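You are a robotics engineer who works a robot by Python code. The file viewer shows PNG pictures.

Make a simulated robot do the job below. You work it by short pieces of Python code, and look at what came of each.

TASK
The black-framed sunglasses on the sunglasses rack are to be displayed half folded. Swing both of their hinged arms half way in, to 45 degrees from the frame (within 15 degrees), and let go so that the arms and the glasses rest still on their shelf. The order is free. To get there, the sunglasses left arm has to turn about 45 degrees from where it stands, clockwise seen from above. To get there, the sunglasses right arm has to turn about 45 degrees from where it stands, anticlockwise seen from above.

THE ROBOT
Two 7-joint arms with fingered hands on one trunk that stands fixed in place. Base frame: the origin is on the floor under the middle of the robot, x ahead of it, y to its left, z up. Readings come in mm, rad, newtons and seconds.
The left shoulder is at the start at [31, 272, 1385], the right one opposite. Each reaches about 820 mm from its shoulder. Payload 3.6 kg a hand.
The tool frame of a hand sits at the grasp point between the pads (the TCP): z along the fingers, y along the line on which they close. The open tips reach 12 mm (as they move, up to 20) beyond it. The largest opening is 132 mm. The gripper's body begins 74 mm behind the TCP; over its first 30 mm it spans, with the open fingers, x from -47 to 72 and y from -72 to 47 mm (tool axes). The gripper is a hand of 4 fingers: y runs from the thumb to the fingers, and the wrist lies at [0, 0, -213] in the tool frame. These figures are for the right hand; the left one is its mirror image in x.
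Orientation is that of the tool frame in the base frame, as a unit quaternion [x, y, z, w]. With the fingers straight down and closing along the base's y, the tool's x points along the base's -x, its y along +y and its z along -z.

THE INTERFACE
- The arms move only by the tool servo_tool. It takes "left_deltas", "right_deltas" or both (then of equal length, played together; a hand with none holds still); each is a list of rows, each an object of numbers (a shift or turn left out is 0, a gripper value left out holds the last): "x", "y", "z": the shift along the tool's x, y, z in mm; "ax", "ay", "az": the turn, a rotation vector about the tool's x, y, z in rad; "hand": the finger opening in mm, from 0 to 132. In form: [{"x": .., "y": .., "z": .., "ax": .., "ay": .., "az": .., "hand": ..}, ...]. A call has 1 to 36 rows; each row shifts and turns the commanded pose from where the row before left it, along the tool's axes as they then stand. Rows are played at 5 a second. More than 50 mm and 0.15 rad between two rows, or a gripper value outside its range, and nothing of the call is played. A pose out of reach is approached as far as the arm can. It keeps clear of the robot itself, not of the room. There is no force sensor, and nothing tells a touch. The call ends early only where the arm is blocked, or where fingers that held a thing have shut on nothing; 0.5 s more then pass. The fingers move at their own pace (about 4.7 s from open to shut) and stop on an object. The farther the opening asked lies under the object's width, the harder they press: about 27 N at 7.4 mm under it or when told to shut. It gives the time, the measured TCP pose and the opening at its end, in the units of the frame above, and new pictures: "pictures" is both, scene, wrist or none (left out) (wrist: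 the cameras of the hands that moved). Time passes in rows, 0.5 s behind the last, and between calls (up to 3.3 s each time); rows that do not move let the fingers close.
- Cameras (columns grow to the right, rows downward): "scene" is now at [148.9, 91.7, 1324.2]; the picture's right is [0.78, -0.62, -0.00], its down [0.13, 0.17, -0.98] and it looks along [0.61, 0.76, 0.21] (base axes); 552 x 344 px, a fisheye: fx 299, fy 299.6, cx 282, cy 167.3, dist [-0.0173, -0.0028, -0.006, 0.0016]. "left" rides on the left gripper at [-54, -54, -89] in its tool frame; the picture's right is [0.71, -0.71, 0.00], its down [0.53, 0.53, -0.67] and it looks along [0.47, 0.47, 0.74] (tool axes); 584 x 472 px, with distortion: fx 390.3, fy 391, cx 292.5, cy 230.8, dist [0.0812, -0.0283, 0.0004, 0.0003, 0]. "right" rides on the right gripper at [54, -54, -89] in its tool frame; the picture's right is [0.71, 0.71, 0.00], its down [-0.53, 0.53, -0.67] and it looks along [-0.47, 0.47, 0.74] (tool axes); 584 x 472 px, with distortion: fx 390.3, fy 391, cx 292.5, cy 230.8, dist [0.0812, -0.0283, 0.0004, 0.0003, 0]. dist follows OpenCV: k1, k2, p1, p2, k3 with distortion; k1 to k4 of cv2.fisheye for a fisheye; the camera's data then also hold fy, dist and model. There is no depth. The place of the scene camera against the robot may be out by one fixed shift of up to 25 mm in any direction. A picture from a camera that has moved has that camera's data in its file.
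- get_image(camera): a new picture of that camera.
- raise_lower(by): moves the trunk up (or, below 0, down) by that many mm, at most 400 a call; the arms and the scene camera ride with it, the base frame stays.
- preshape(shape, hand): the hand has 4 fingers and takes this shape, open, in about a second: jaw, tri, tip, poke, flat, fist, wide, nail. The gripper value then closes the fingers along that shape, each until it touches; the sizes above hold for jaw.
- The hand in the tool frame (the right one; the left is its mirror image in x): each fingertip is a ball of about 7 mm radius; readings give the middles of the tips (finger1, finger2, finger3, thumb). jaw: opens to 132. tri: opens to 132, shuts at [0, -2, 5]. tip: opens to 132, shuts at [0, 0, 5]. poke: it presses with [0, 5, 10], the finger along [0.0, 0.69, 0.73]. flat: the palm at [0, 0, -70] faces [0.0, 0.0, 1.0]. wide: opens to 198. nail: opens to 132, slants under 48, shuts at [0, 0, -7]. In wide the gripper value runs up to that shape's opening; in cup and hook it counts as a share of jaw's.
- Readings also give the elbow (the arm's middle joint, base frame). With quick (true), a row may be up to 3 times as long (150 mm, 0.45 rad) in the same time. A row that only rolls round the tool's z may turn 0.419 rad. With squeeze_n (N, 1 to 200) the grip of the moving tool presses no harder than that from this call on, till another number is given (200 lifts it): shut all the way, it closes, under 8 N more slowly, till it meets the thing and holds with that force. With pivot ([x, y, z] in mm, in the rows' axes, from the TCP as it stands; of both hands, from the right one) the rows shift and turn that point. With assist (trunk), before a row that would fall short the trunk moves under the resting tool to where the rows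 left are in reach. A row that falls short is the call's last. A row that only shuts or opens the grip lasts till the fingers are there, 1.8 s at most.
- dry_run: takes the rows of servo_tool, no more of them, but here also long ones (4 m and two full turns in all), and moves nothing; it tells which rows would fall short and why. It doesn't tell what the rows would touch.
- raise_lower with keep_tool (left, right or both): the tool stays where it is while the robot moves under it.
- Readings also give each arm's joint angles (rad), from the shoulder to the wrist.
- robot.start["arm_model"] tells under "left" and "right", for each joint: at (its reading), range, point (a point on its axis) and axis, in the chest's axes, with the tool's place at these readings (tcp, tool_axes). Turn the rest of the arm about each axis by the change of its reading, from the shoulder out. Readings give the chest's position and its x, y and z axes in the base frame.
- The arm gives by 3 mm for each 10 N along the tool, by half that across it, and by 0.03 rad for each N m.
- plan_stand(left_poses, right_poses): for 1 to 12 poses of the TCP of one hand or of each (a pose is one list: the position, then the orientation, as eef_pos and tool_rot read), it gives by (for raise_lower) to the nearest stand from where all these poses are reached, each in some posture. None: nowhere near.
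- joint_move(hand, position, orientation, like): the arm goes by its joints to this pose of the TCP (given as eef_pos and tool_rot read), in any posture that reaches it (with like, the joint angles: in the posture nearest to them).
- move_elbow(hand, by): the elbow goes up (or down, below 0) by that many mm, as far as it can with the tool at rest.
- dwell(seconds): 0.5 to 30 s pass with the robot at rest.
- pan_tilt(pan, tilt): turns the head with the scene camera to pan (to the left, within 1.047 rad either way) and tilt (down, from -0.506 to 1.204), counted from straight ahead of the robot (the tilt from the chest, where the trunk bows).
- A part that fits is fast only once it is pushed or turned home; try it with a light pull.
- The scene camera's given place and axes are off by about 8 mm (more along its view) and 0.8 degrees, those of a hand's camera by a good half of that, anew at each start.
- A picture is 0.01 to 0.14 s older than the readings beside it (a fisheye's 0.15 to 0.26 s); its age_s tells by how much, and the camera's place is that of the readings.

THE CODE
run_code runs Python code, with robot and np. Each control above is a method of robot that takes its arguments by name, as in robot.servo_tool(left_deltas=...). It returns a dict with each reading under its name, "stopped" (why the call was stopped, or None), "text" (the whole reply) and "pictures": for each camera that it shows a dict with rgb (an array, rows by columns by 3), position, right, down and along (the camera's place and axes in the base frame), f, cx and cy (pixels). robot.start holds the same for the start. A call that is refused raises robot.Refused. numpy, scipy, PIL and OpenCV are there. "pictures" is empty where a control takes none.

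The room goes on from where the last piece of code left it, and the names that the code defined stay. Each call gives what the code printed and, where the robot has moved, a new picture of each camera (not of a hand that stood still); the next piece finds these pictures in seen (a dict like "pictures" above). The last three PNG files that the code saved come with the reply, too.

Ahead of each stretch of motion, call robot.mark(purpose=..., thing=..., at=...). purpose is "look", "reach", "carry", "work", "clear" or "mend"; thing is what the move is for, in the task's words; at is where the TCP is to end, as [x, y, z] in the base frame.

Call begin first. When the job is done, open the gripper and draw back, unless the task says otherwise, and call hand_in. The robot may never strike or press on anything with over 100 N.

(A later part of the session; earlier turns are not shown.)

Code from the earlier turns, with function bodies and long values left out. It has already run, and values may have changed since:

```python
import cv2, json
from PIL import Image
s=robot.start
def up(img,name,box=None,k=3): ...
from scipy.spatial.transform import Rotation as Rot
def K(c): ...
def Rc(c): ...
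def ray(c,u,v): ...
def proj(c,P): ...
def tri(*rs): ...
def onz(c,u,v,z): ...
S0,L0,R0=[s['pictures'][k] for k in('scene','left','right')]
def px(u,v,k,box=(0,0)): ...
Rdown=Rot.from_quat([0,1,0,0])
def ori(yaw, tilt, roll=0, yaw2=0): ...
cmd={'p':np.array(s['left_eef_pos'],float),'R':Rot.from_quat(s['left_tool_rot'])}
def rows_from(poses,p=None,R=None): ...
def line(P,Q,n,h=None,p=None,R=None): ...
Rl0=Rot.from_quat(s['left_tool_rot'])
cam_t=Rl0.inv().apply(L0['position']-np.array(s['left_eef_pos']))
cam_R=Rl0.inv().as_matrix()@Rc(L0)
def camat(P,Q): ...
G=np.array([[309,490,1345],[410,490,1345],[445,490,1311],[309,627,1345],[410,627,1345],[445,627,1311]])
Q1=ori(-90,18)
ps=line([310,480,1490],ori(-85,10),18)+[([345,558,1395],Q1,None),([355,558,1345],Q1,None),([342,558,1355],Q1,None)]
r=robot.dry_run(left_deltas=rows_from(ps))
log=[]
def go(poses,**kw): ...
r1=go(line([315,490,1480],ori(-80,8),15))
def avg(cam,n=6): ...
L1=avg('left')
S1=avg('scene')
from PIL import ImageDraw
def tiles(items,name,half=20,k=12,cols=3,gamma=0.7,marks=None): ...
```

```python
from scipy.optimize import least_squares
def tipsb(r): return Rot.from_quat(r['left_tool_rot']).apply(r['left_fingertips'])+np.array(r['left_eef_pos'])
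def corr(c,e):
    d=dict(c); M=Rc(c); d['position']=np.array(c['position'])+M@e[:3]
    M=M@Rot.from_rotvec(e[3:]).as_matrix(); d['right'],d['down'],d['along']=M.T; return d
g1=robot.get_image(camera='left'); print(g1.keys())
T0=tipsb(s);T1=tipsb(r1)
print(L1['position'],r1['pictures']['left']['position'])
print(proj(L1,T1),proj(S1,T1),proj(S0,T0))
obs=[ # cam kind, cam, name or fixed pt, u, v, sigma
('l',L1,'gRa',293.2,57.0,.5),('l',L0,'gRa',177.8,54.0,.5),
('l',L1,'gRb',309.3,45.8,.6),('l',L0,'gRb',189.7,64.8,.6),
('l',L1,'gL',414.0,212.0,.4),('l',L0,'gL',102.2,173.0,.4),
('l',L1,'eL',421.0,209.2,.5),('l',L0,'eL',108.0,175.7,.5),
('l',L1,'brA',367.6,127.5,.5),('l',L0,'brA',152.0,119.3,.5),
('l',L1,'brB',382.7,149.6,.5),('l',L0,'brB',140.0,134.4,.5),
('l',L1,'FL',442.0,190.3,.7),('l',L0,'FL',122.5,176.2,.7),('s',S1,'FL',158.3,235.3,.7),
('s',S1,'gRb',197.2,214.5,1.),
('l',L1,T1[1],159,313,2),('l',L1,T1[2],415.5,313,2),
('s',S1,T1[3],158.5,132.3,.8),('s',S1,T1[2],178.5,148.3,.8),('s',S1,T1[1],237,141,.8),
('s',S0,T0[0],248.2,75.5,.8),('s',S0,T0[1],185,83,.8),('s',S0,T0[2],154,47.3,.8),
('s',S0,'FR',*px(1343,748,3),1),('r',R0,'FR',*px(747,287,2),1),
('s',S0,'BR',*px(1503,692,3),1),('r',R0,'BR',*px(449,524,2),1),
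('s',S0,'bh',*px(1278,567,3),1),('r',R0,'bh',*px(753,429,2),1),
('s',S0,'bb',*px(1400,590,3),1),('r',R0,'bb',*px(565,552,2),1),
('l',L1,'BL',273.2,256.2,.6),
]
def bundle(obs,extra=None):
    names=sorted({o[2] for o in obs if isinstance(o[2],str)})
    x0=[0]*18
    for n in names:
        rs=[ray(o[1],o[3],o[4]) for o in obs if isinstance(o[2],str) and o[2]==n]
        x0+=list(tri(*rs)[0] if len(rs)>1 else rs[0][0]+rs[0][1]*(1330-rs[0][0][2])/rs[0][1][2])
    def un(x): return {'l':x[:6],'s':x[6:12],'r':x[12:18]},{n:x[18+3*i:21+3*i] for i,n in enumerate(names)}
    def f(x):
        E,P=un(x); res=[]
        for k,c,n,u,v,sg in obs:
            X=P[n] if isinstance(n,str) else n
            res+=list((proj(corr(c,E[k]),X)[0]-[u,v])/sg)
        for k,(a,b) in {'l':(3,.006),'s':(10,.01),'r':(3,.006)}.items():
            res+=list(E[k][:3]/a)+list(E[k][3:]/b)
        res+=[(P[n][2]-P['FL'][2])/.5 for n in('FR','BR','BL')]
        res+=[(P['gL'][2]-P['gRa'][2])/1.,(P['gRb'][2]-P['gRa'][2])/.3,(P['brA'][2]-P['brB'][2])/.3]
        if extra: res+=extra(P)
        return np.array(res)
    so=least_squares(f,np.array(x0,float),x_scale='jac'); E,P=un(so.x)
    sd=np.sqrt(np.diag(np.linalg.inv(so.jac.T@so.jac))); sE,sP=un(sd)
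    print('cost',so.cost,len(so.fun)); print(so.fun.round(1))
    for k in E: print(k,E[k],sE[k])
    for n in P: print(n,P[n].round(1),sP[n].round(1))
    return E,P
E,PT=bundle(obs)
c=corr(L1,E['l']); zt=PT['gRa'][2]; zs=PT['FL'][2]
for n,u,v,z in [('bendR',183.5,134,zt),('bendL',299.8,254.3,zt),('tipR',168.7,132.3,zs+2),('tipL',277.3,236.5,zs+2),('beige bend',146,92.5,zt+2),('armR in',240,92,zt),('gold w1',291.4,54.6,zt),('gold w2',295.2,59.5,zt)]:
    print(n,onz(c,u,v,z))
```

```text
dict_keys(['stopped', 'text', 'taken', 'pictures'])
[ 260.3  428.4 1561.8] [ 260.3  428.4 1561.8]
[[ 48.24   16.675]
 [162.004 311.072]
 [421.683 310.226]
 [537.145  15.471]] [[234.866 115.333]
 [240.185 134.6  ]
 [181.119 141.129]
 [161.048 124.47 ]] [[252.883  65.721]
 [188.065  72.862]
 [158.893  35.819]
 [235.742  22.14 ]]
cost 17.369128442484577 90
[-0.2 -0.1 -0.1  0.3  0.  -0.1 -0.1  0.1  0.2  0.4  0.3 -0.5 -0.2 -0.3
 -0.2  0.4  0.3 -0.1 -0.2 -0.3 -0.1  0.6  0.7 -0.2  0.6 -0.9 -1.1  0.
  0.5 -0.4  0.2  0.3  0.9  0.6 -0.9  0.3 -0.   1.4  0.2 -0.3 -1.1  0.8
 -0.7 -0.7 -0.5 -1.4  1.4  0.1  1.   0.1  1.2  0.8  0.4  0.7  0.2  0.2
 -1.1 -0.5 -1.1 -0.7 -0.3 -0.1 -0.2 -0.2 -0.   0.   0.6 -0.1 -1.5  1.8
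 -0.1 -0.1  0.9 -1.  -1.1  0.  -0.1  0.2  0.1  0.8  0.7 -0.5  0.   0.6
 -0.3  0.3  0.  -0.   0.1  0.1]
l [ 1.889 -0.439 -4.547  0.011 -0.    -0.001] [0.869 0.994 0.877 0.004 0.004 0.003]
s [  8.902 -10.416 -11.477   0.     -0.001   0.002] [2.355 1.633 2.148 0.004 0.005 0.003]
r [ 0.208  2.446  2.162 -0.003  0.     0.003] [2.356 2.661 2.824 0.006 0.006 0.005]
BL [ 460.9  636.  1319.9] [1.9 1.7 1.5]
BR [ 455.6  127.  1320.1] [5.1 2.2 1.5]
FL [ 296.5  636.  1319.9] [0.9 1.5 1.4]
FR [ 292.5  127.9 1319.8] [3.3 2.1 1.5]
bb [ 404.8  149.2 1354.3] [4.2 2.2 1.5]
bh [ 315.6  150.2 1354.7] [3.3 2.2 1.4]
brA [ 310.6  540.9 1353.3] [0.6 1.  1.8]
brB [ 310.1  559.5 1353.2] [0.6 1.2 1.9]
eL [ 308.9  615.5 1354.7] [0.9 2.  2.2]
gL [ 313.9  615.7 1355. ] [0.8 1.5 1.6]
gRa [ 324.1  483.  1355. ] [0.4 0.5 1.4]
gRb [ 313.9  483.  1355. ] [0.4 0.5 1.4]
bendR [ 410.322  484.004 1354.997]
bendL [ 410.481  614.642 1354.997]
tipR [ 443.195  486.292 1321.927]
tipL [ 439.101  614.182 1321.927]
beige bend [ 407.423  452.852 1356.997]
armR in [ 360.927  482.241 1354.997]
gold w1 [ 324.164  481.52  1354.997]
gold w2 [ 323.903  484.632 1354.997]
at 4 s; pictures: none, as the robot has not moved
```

```python
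th=np.array([297.,550]); fg=np.array([384.,630])
mid=(th+fg)/2; psi=np.degrees(np.arctan2(*(fg-th)[::-1])); op=np.linalg.norm(fg-th)-14
print(mid,psi,op)
Ph=[mid[0],mid[1],1398]
ps=line(Ph,ori(psi-90,0),12,h=op)
d=robot.dry_run(left_deltas=rows_from(ps+[([mid[0],mid[1],1358],ori(psi-90,0),None),([335,560,1362],ori(-74,0),None),([345,511,1390],ori(-132,0),None),([345,511,1358],ori(-132,0),None),([340,534,1362],ori(-112,0),None)]))
print(d['text'])
if d['text'].startswith('every row'):
    robot.mark(purpose='reach',thing='sunglasses left arm',at=[float(v) for v in Ph])
    rp=robot.preshape(shape='tip',hand='left'); print(rp['left_fingertips'],rp['left_width'],rp['left_eef_pos'])
    r2=go(ps)
    L2=avg('left');S2=avg('scene')
    up(L2['rgb'],'a.png',k=2); up(S2['rgb'],'b.png',(120,130,280,260),k=8)
```

```text
[340.5 590. ] 42.59978553914336 104.1905241548577
every row is in reach
left fingertips at the last pose, as now bent (base frame): [[312.0, 466.0, 1357.0], [407.0, 506.0, 1357.0], [367.0, 601.0, 1357.0], [271.0, 561.0, 1357.0]]
[[-93.9, 0.0, -6.5], [0.2, 72.7, 5.2], [93.6, -0.1, -7.0], [0.3, -73.4, 5.5]] 131.8 [314.9, 489.9, 1479.5]
stopped None pos [341.2, 589.3, 1397.7] cmd [ 340.5  590.  1398. ] rot err [-0.     0.004 -0.002] w 102.0
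tips tool [[-93.7, 0.4, -6.0], [0.5, 58.0, 5.5], [93.6, 0.2, -6.8], [-0.3, -59.8, 5.1]]
tips base [[404.8, 520.4, 1403.4], [383.6, 628.8, 1392.0], [278.2, 658.5, 1404.8], [297.3, 548.7, 1392.8]]
joints [2.241, 0.513, 1.864, 1.401, -2.272, -1.62, -0.681] elbow [275.1, 309.7, 1580.7] chest [0.5, -0.4, 1347.5]
at 8 s; pictures: scene, left, a.png, b.png
```

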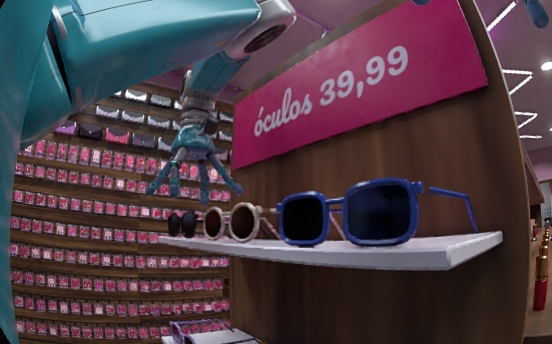

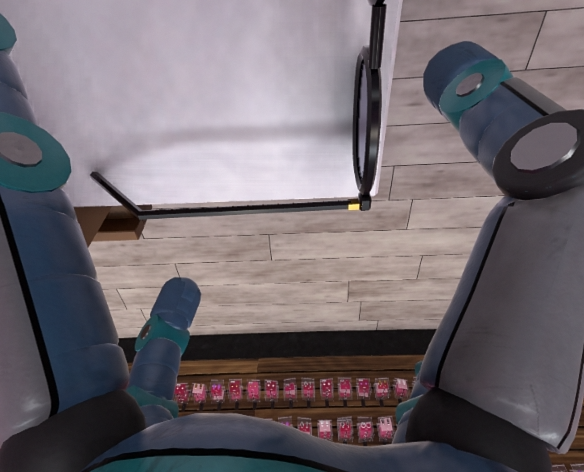

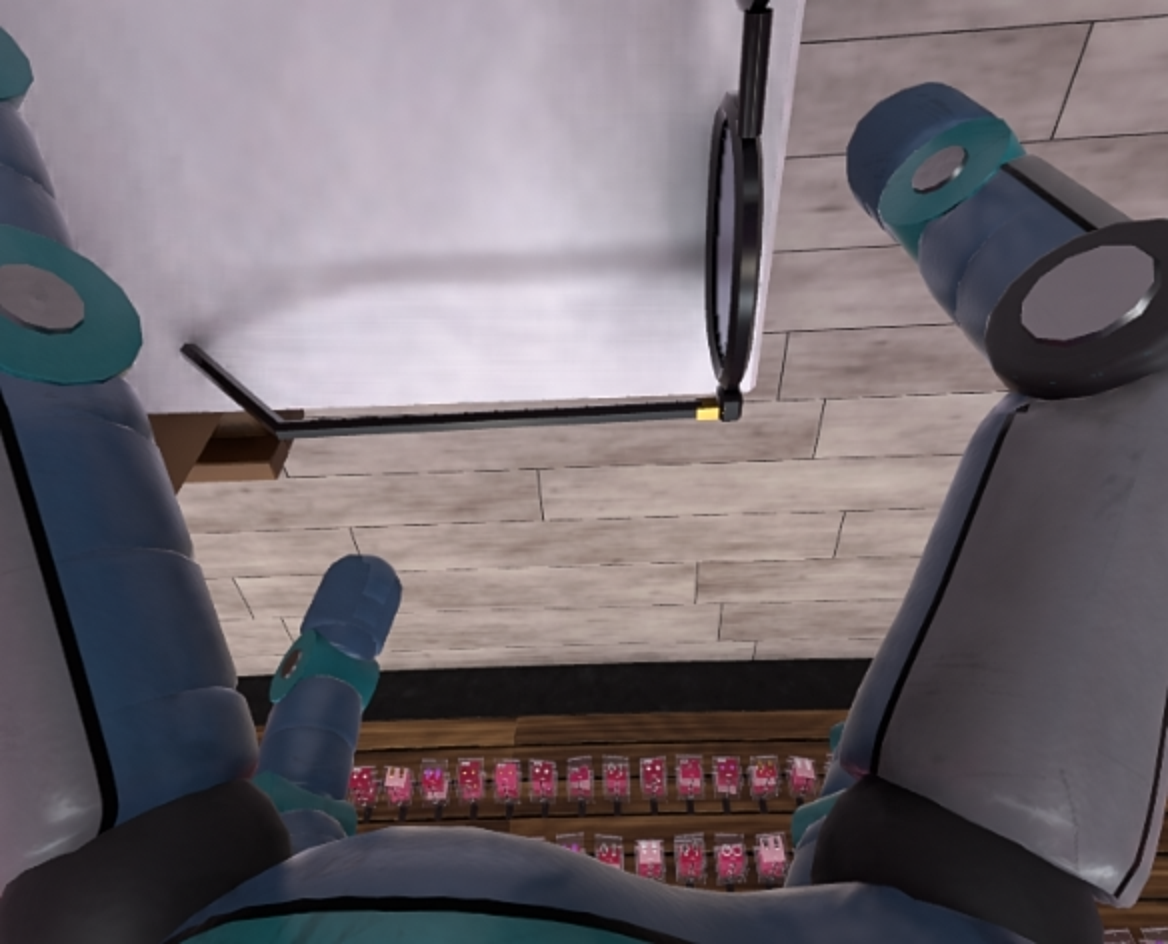

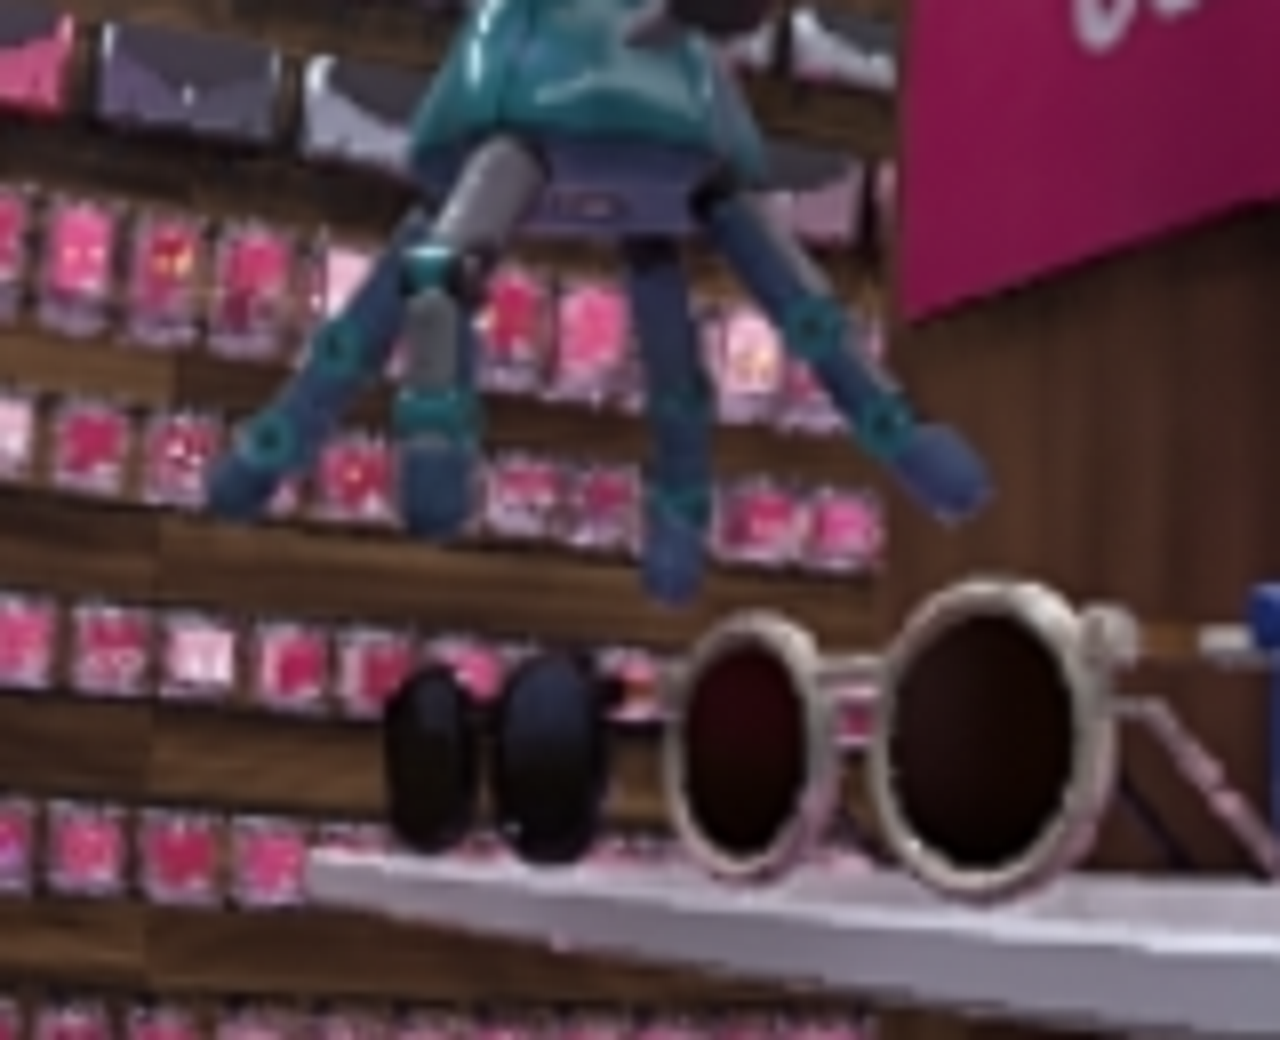

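```python
tiles([(L2,362,200),(L2,140,212),(L2,98,178),(L2,377,18),(L2,376,64),(L2,181,296),(S2,160,192),(S2,204,200),(S2,236,190)],'a.png')
```

```text
at 8 s; pictures: a.png
```

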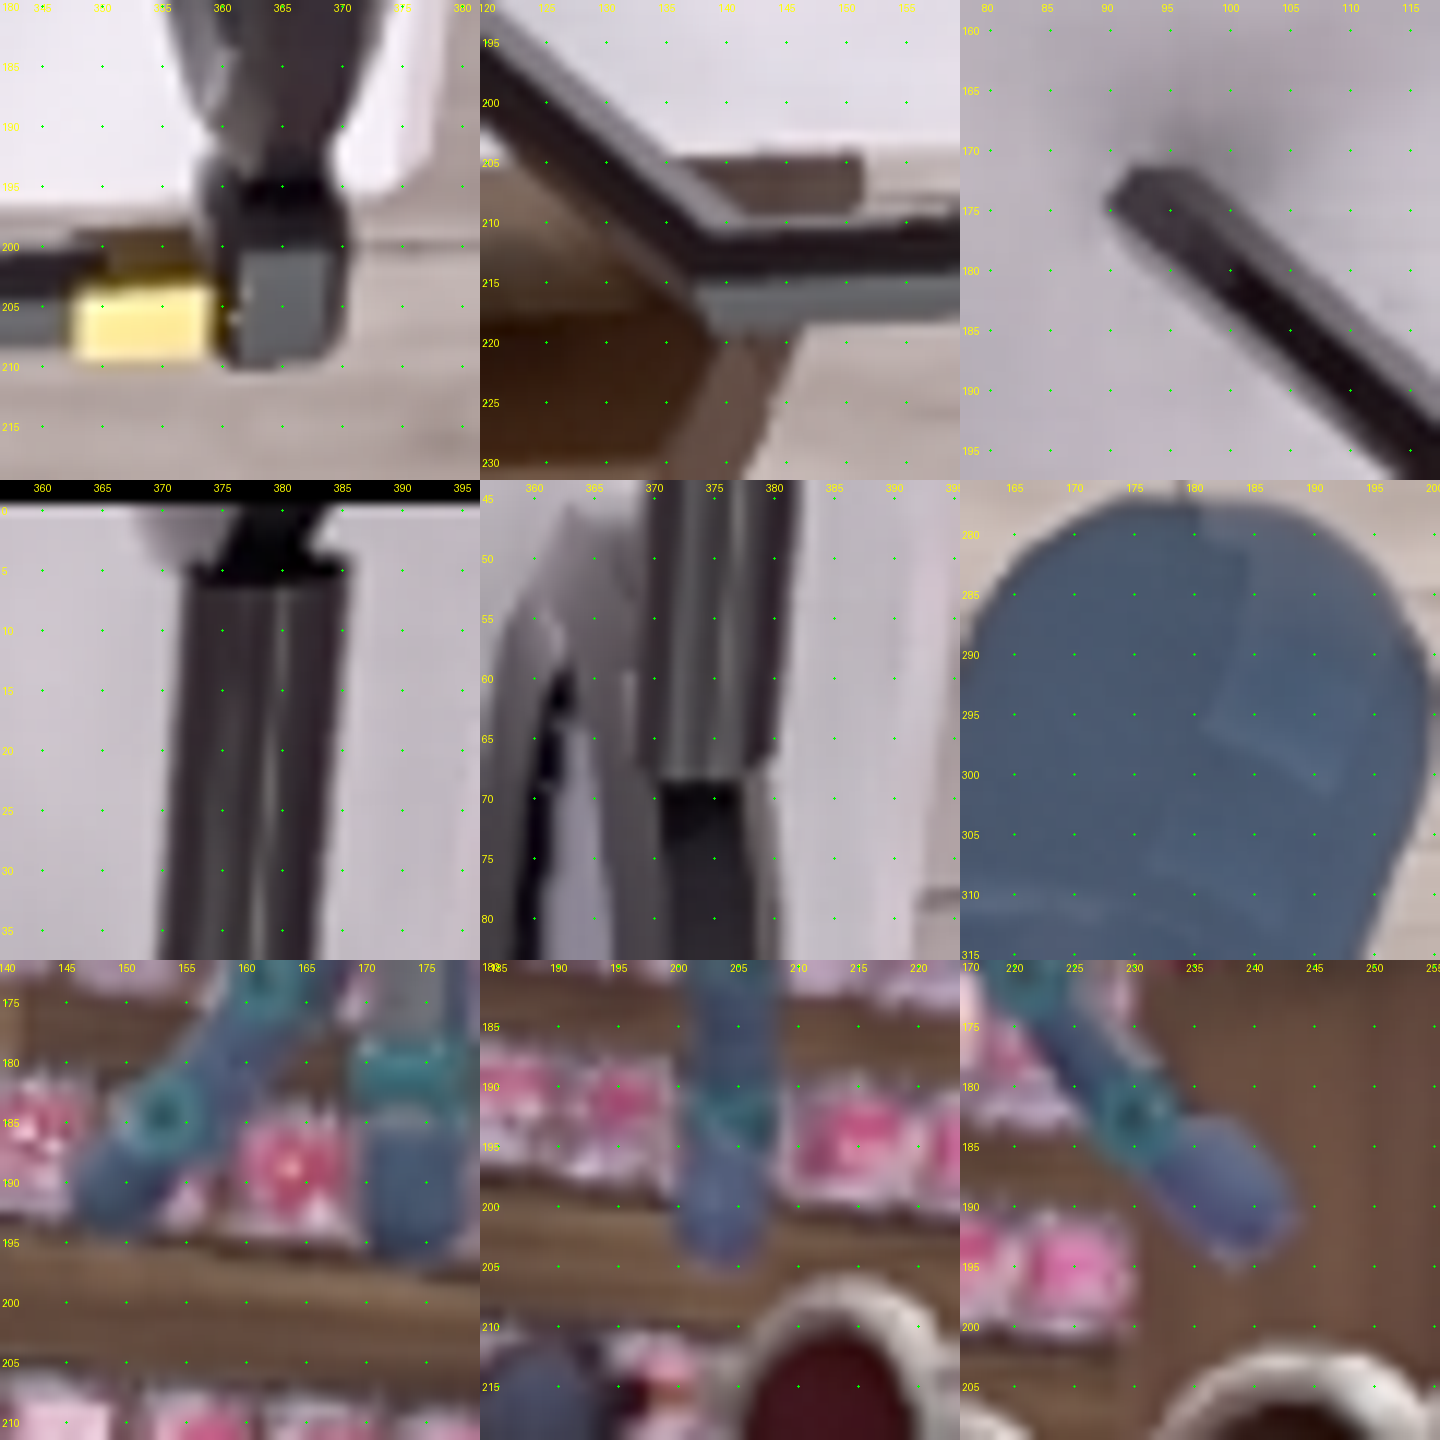

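```python
T2=tipsb(r2)
obs2=obs+[('l',L2,'gL',353.4,206.3,.5),('l',L2,'eL',365.2,205,.7),('l',L2,'FL',375.5,195.8,1.5),
('l',L2,'bendL',138,216.8,.7),('l',L1,'bendL',299.3,254.3,.7),('l',L2,'tipL',91,173,1),('l',L1,'tipL',277,236.6,.7),
('l',L2,'brA',378.3,6.5,1.5),('l',L2,'brB',374,68.5,1.2),('l',L2,T2[1],179.5,297.5,2),('l',L2,T2[3],460,77,4),
('s',S2,T2[0],149,190.7,.8),('s',S2,T2[0]*0+T2[3],174,193,.8),('s',S2,T2[1],203.3,201.7,.8),('s',S2,T2[0],239,190.7,.8)]
obs2=[o for o in obs2 if not(o[1] is S2 and o[3]==149)]+[('s',S2,T2[2],149,190.7,.8)]
E,PT=bundle(obs2)
c=corr(L1,E['l']); zt=PT['bendL'][2]; zs=PT['tipL'][2]
for n,u,v,z in [('bendR',183.5,134,zt),('tipR',168.7,132.3,zs),('beige bend',146,92.5,zt+2)]:
    print(n,onz(c,u,v,z))
c=corr(L2,E['l'])
def ony(c,u,v,y):
    o,d=ray(c,u,v); return o+d*(y-o[1])/d[1]
a=onz(c,150,214.3,zt);b=onz(c,150,218.6,zt);print(a,b,ony(c,150,210,a[1]))
print('bridge',onz(c,383.3,35,PT['brA'][2]-1.5),onz(c,369.7,35,PT['brA'][2]-1.5))
```

```text
cost 38.741895916541715 120
[-0.4 -0.4 -0.5  0.7 -0.2 -0.3 -0.4  0.4  0.3  0.3  0.2 -0.5 -0.1 -0.3
 -0.1  0.4 -0.3 -0.3 -0.4 -0.4 -0.9 -0.1  0.9 -0.6  0.8 -0.6 -1.4 -0.1
  0.7 -0.1  0.   0.7  0.6  0.9 -1.6  0.4 -0.   1.7  0.4  0.  -0.7  1.1
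 -0.4 -0.7 -0.4 -1.3  1.3  0.1  1.   0.1  1.2  0.8  0.5  0.7  0.3  0.3
 -1.2 -0.5 -1.2 -0.7 -0.2 -0.1 -0.2 -0.1  0.   0.  -0.  -0.  -0.   0.
  0.3 -0.5 -1.1 -1.9  3.5  2.6  0.3  0.2 -0.5 -0.1  0.9  0.6  0.8  1.5
  2.2 -0.3 -0.8  0.9  0.2 -0.6 -0.8 -0.9 -0.2 -0.1 -0.2  0.1  0.9 -0.5
 -1.6  0.9 -0.5  0.1  0.9 -1.  -1.   0.1 -0.3  0.3  0.2  1.   0.8 -0.6
  0.2  0.5 -0.4  0.3  0.   0.1  0.1  0. ]
l [ 2.806 -1.511 -4.858  0.006 -0.003  0.001] [0.425 0.491 0.439 0.002 0.002 0.002]
s [  9.171 -10.332 -10.114   0.001  -0.003   0.003] [2.159 1.497 1.666 0.003 0.004 0.003]
r [ 0.617  2.983  2.432 -0.004  0.001  0.003] [2.237 2.606 2.815 0.006 0.006 0.005]
BL [ 461.5  636.6 1320.3] [1.4 1.3 1.2]
BR [ 455.7  128.2 1320.5] [5.  1.9 1.2]
FL [ 296.6  636.7 1320.3] [0.5 1.  1.1]
FR [ 292.6  128.8 1320.2] [3.3 1.9 1.2]
bb [ 404.9  150.3 1354.6] [4.2 2.  1.3]
bendL [ 404.7  610.5 1363.2] [2.6 3.7 4.4]
bh [ 315.7  151.1 1355. ] [3.3 2.  1.3]
brA [ 310.4  540.9 1353.7] [0.3 0.4 0.9]
brB [ 309.9  559.3 1353.7] [0.3 0.4 0.9]
eL [ 308.8  615.6 1355.3] [0.4 0.9 1.3]
gL [ 313.9  616.1 1355.2] [0.4 0.7 1. ]
gRa [ 323.7  483.1 1355.1] [0.3 0.3 0.9]
gRb [ 313.5  483.2 1355.1] [0.3 0.4 0.9]
tipL [ 444.3  618.8 1316.7] [4.4 4.6 6.6]
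bendR [ 404.042  481.915 1363.19 ]
tipR [ 447.319  487.85  1316.68 ]
beige bend [ 401.029  451.936 1365.19 ]
[ 399.306  610.082 1363.19 ] [ 399.971  612.368 1363.19 ] [ 400.085  610.082 1360.302]
bridge [ 308.121  549.063 1352.187] [ 312.478  548.807 1352.187]
at 8 s; pictures: none, as the robot has not moved
```

```python
obs2=[o for o in obs2 if not(o[1] is L2 and isinstance(o[2],str) and o[2]=='brB')]
import io,contextlib
with contextlib.redirect_stdout(io.StringIO()):
    E,PT=bundle(obs2,lambda P:[(P['bendL'][2]-P['gL'][2])/.7,(P['tipL'][2]-P['FL'][2]-2)/.7])
print({k:v.round(1) for k,v in PT.items()})
def pose2(th,fg,z,lean):
    # thumb tip, finger tip (xy), tips' height, lean about the pinch line (deg, + lifts finger1)
    th=np.array(th,float);fg=np.array(fg,float); d=fg-th; psi=np.degrees(np.arctan2(d[1],d[0]))
    Q=ori(psi-90,0)*Rot.from_euler('y',-lean,degrees=True)
    P=np.array([*(th+fg)/2,z])-Q.apply([0,-0.6,5.3])
    return P,Q,float(np.linalg.norm(d)-14)
P,Q,op=pose2([298.5,549],[384,628],1350.5,8)
print(P,op,'f1',P+Q.apply([-93.7,0,-6]),'f3',P+Q.apply([93.6,0,-6.8]))
assert (P+Q.apply([-93.7,0,-6]))[2]>1370
robot.mark(purpose='reach',thing='sunglasses left arm',at=[float(v) for v in P])
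r3=go(line(P,Q,8))
L3=avg('left');S3=avg('scene')
up(L3['rgb'],'a.png',k=2); up(S3['rgb'],'b.png',(120,150,280,260),k=8)
```

```text
{'BL': array([ 461.5,  637.1, 1320. ]), 'BR': array([ 456. ,  128.1, 1320.1]), 'FL': array([ 296.3,  636.9, 1320. ]), 'FR': array([ 292.7,  128.7, 1319.8]), 'bb': array([ 405.2,  150.2, 1354.3]), 'bendL': array([ 409.3,  617.1, 1355.2]), 'bh': array([ 315.9,  151. , 1354.7]), 'brA': array([ 310.3,  541. , 1353.3]), 'brB': array([ 309.7,  559.9, 1353.2]), 'eL': array([ 308.6,  616. , 1354.8]), 'gL': array([ 313.7,  616.3, 1355. ]), 'gRa': array([ 323.6,  483.1, 1354.9]), 'gRb': array([ 313.4,  483.1, 1354.9]), 'tipL': array([ 440.8,  615.3, 1321.9])}
[ 341.19   589.449 1355.748] 102.40983635415007 f1 [ 403.593  521.912 1374.731] f3 [ 277.646  658.222 1349.456]
stopped None pos [339.9, 589.8, 1354.8] cmd [ 341.19   589.449 1355.748] rot err [-0.003  0.003 -0.005] w 102.0
tips tool [[-93.7, 0.4, -6.0], [0.5, 58.0, 5.5], [92.9, -0.2, -6.8], [-0.3, -59.8, 5.1]]
tips base [[402.3, 522.3, 1373.8], [382.9, 628.7, 1349.0], [277.0, 658.2, 1348.6], [296.4, 548.7, 1350.0]]
joints [2.244, 0.567, 1.943, 1.503, -2.197, -1.559, -0.75] elbow [271.4, 323.6, 1578.5] chest [0.3, -0.1, 1347.5]
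at 10 s; pictures: scene, left, a.png, b.png
```

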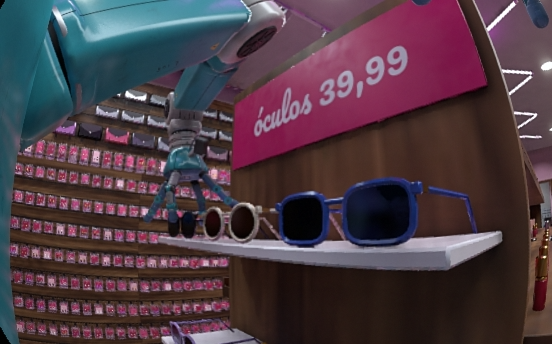

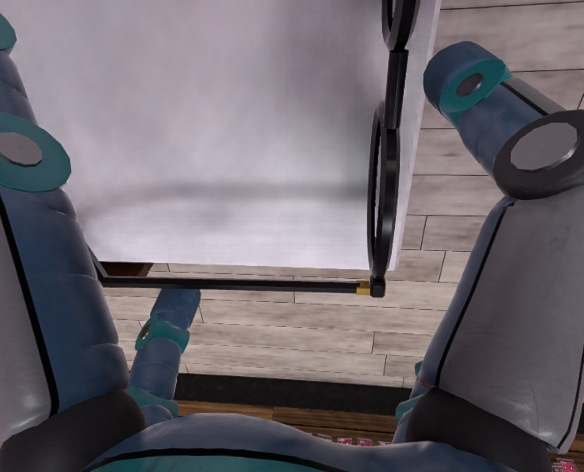

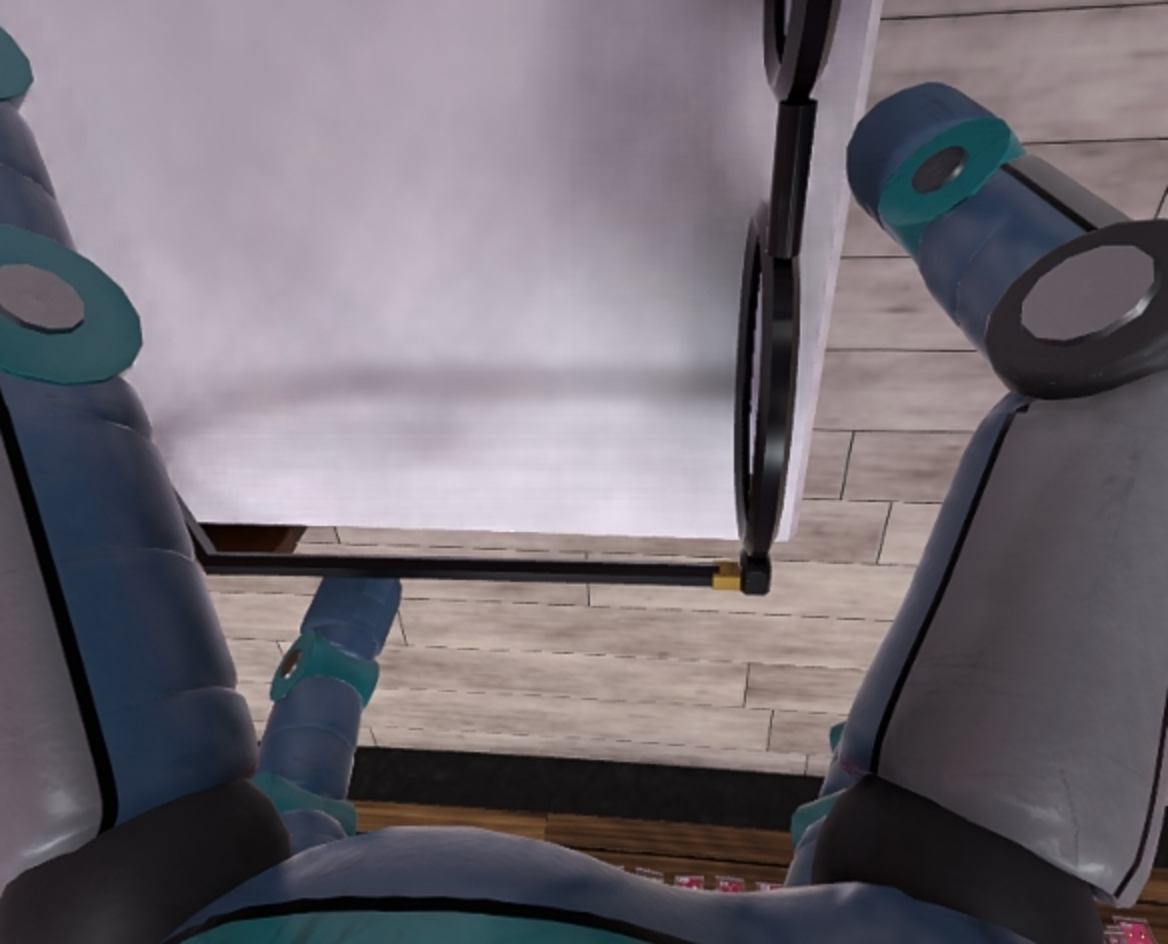

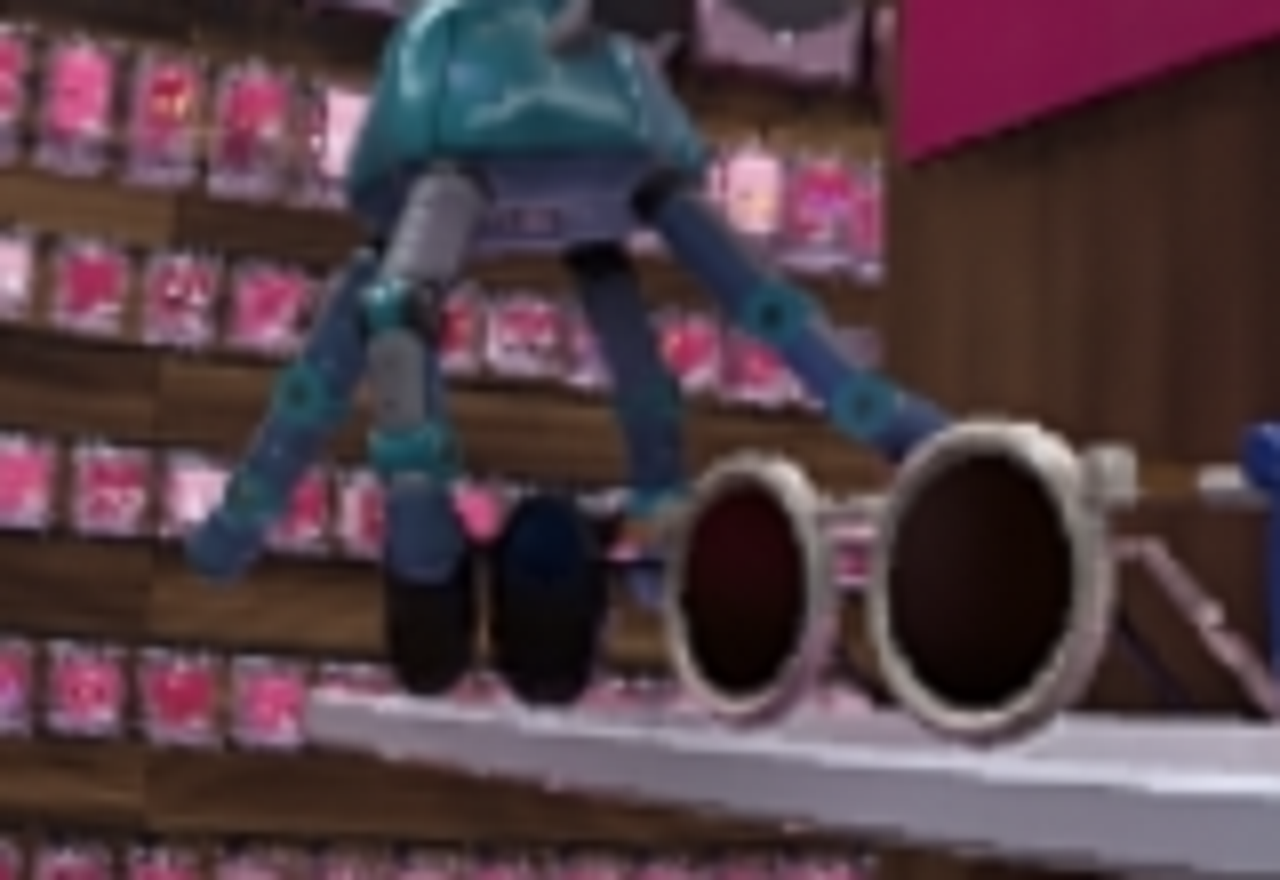

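```python
HL=np.array([316.,616.3]); HR=np.array([323.3,483.1])
def fL(t,r0=67.5):
    a=np.radians(t); r=r0-7*a*0.45
    return HL+r*np.array([np.cos(a),-np.sin(a)])+8.6*np.array([np.sin(a),np.cos(a)])
def topview(c,z,name,box=(280,440,470,660),k=5,lines=()):
    c=corr(c,E['l']); x0,y0,x1,y1=box
    ys=y1-np.arange((y1-y0)*k)/k; xs=x1-np.arange((x1-x0)*k)/k
    Y,X=np.meshgrid(ys,xs); q=(np.stack([X,Y,X*0+z],-1)-c['position'])@Rc(c)
    a=q[...,0]/q[...,2];b=q[...,1]/q[...,2];r2=a*a+b*b;k1,k2,p1,p2,_=c['dist'];g=1+k1*r2+k2*r2*r2
    u=c['f']*(a*g+2*p1*a*b+p2*(r2+2*a*a))+c['cx'];v=c['fy']*(b*g+p1*(r2+2*b*b)+2*p2*a*b)+c['cy']
    u[(r2>1.5)|(q[...,2]<5)]=-10
    im=cv2.remap((255*(np.asarray(c['rgb'],float)/255)**.75).astype(np.uint8),u.astype(np.float32),v.astype(np.float32),cv2.INTER_CUBIC)
    for x in range(x0,x1+1,10):
        cv2.putText(im,str(x),(0,(x1-x)*k+4),0,.4,(255,255,0))
        for y in range(y0,y1+1,10): cv2.circle(im,((y1-y)*k,(x1-x)*k),1,(0,255,0),-1)
    for y in range(y0,y1+1,10): cv2.putText(im,str(y),((y1-y)*k-12,12),0,.4,(255,255,0))
    for A,B in lines: cv2.line(im,(int((y1-A[1])*k),int((x1-A[0])*k)),(int((y1-B[1])*k),int((x1-B[0])*k)),(255,0,0),1)
    Image.fromarray(im).save(name)
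ps=[pose2([301,549],fL(t),1351,8) for t in (1,5,9,13,17)]
print([round(p[2],1) for p in ps])
robot.mark(purpose='work',thing='sunglasses left arm',at=[float(v) for v in ps[-1][0]])
r4=go(ps,squeeze_n=8)
L4=avg('left')
ref=[((308.6,616),(311.3,483)),(HL,HL+[93,0]),(HR,HR+[86,0])]
topview(L3,1355,'a.png',lines=ref);topview(L4,1355,'b.png',lines=ref)
```

```text
[97.4, 94.4, 91.2, 88.0, 84.6]
stopped None pos [340.7, 578.1, 1355.8] cmd [ 341.66   577.979 1356.248] rot err [0.002 0.006 0.001] w 82.3
tips tool [[-96.2, 0.0, -9.6], [-1.1, 44.8, 6.2], [96.6, -0.2, -9.2], [-0.3, -48.6, 5.9]]
tips base [[394.3, 500.8, 1378.3], [378.6, 602.0, 1349.6], [285.3, 657.7, 1351.9], [301.3, 549.5, 1350.2]]
joints [2.26, 0.55, 1.96, 1.515, -2.224, -1.56, -0.862] elbow [273.7, 316.2, 1582.5] chest [0.4, -0.4, 1347.5]
at 11 s; pictures: scene, left, a.png, b.png
```

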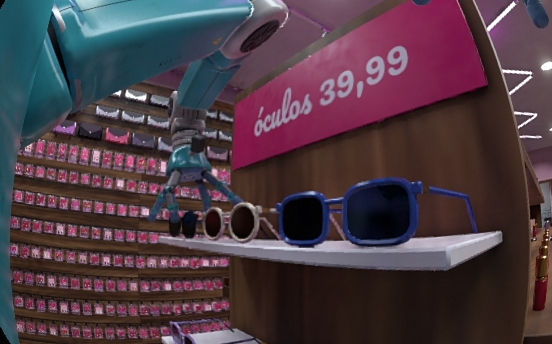

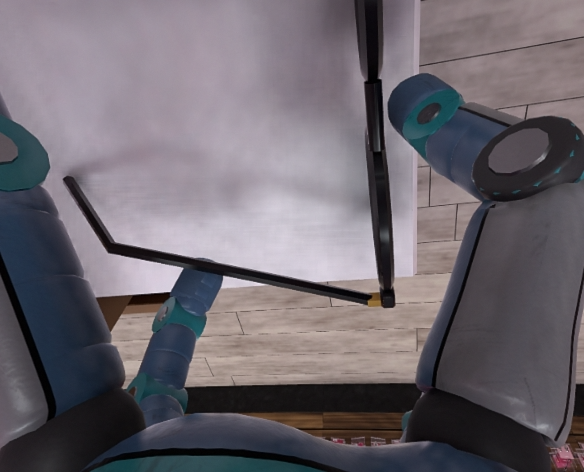

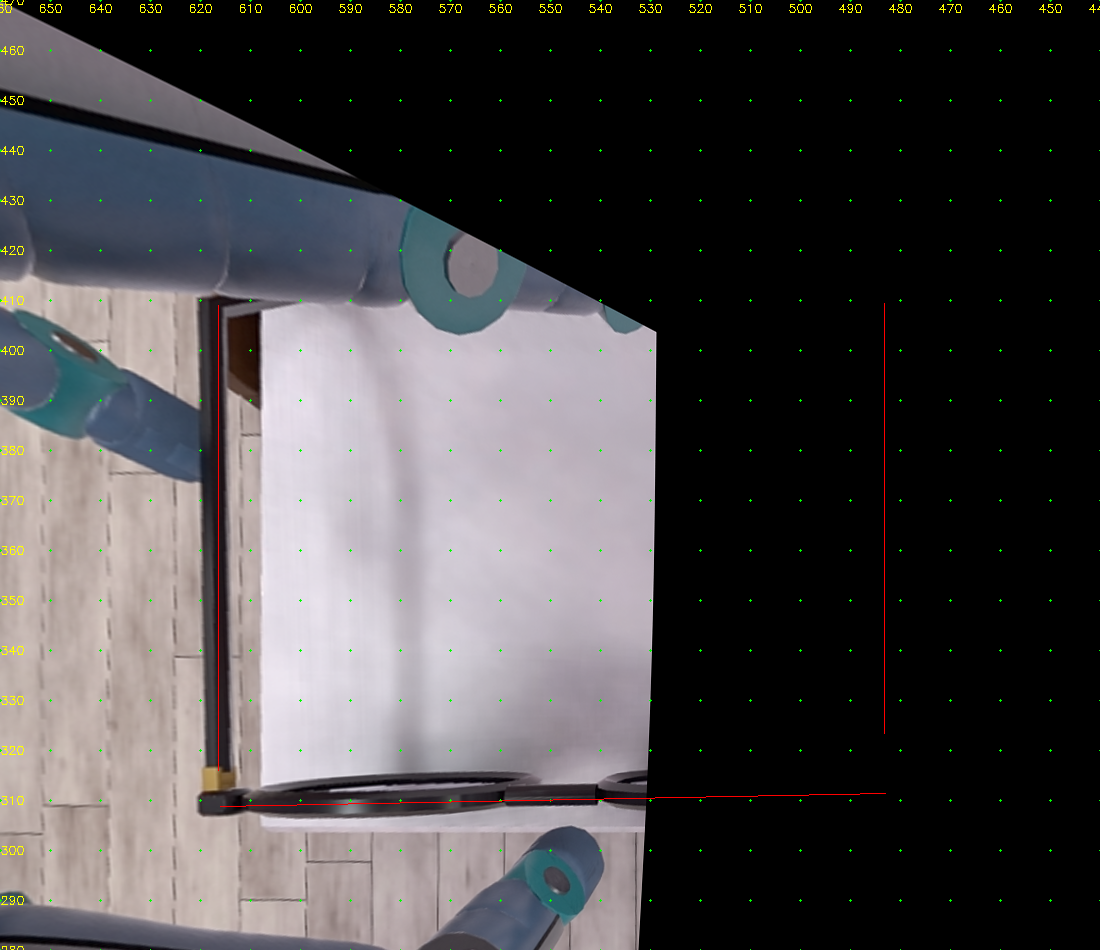

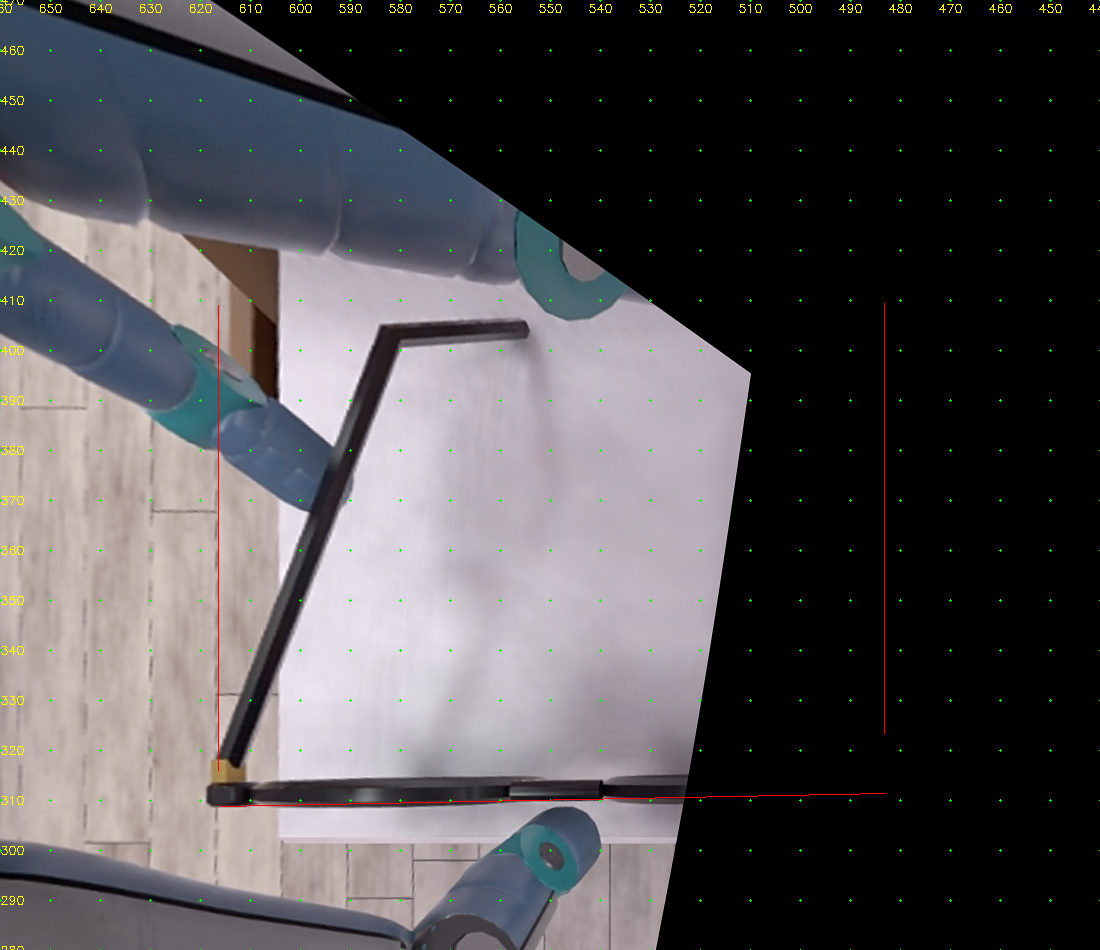

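```python
HL=np.array([317.3,614.4])
ps=[]
for t in (24.5,29,33.5,38,42.5,47):
    P,Q,op=pose2([300.8,549.3],fL(t,63.5),1351.3,8); ps.append((P+Q.apply([0,1.3,0]),Q,op+4.5))
print([round(p[2],1) for p in ps],ps[0][0])
robot.mark(purpose='work',thing='sunglasses left arm',at=[float(v) for v in ps[-1][0]])
r5=go(ps)
L5=avg('left');S5=avg('scene')
topview(L5,1355,'a.png',lines=ref+[(HL,HL+93*np.array([.7071,-.7071]))]); up(S5['rgb'],'b.png',(120,150,280,260),k=8)
```

```text
[80.5, 76.6, 72.6, 68.5, 64.3, 60.0] [ 340.343  574.5   1356.548]
stopped None pos [333.1, 564.2, 1356.1] cmd [ 334.445  563.911 1356.548] rot err [ 0.    -0.003 -0.001] w 58.5
tips tool [[-91.3, -0.1, -5.3], [-0.5, 36.1, 4.8], [91.5, 0.8, -4.7], [0.0, -36.2, 6.4]]
tips base [[366.9, 481.2, 1374.1], [367.0, 576.8, 1351.5], [299.3, 649.0, 1347.9], [300.0, 549.7, 1349.7]]
joints [2.318, 0.532, 1.998, 1.566, -2.288, -1.529, -1.056] elbow [260.8, 307.8, 1596.2] chest [0.4, -0.2, 1347.2]
at 13 s; pictures: scene, left, a.png, b.png
```

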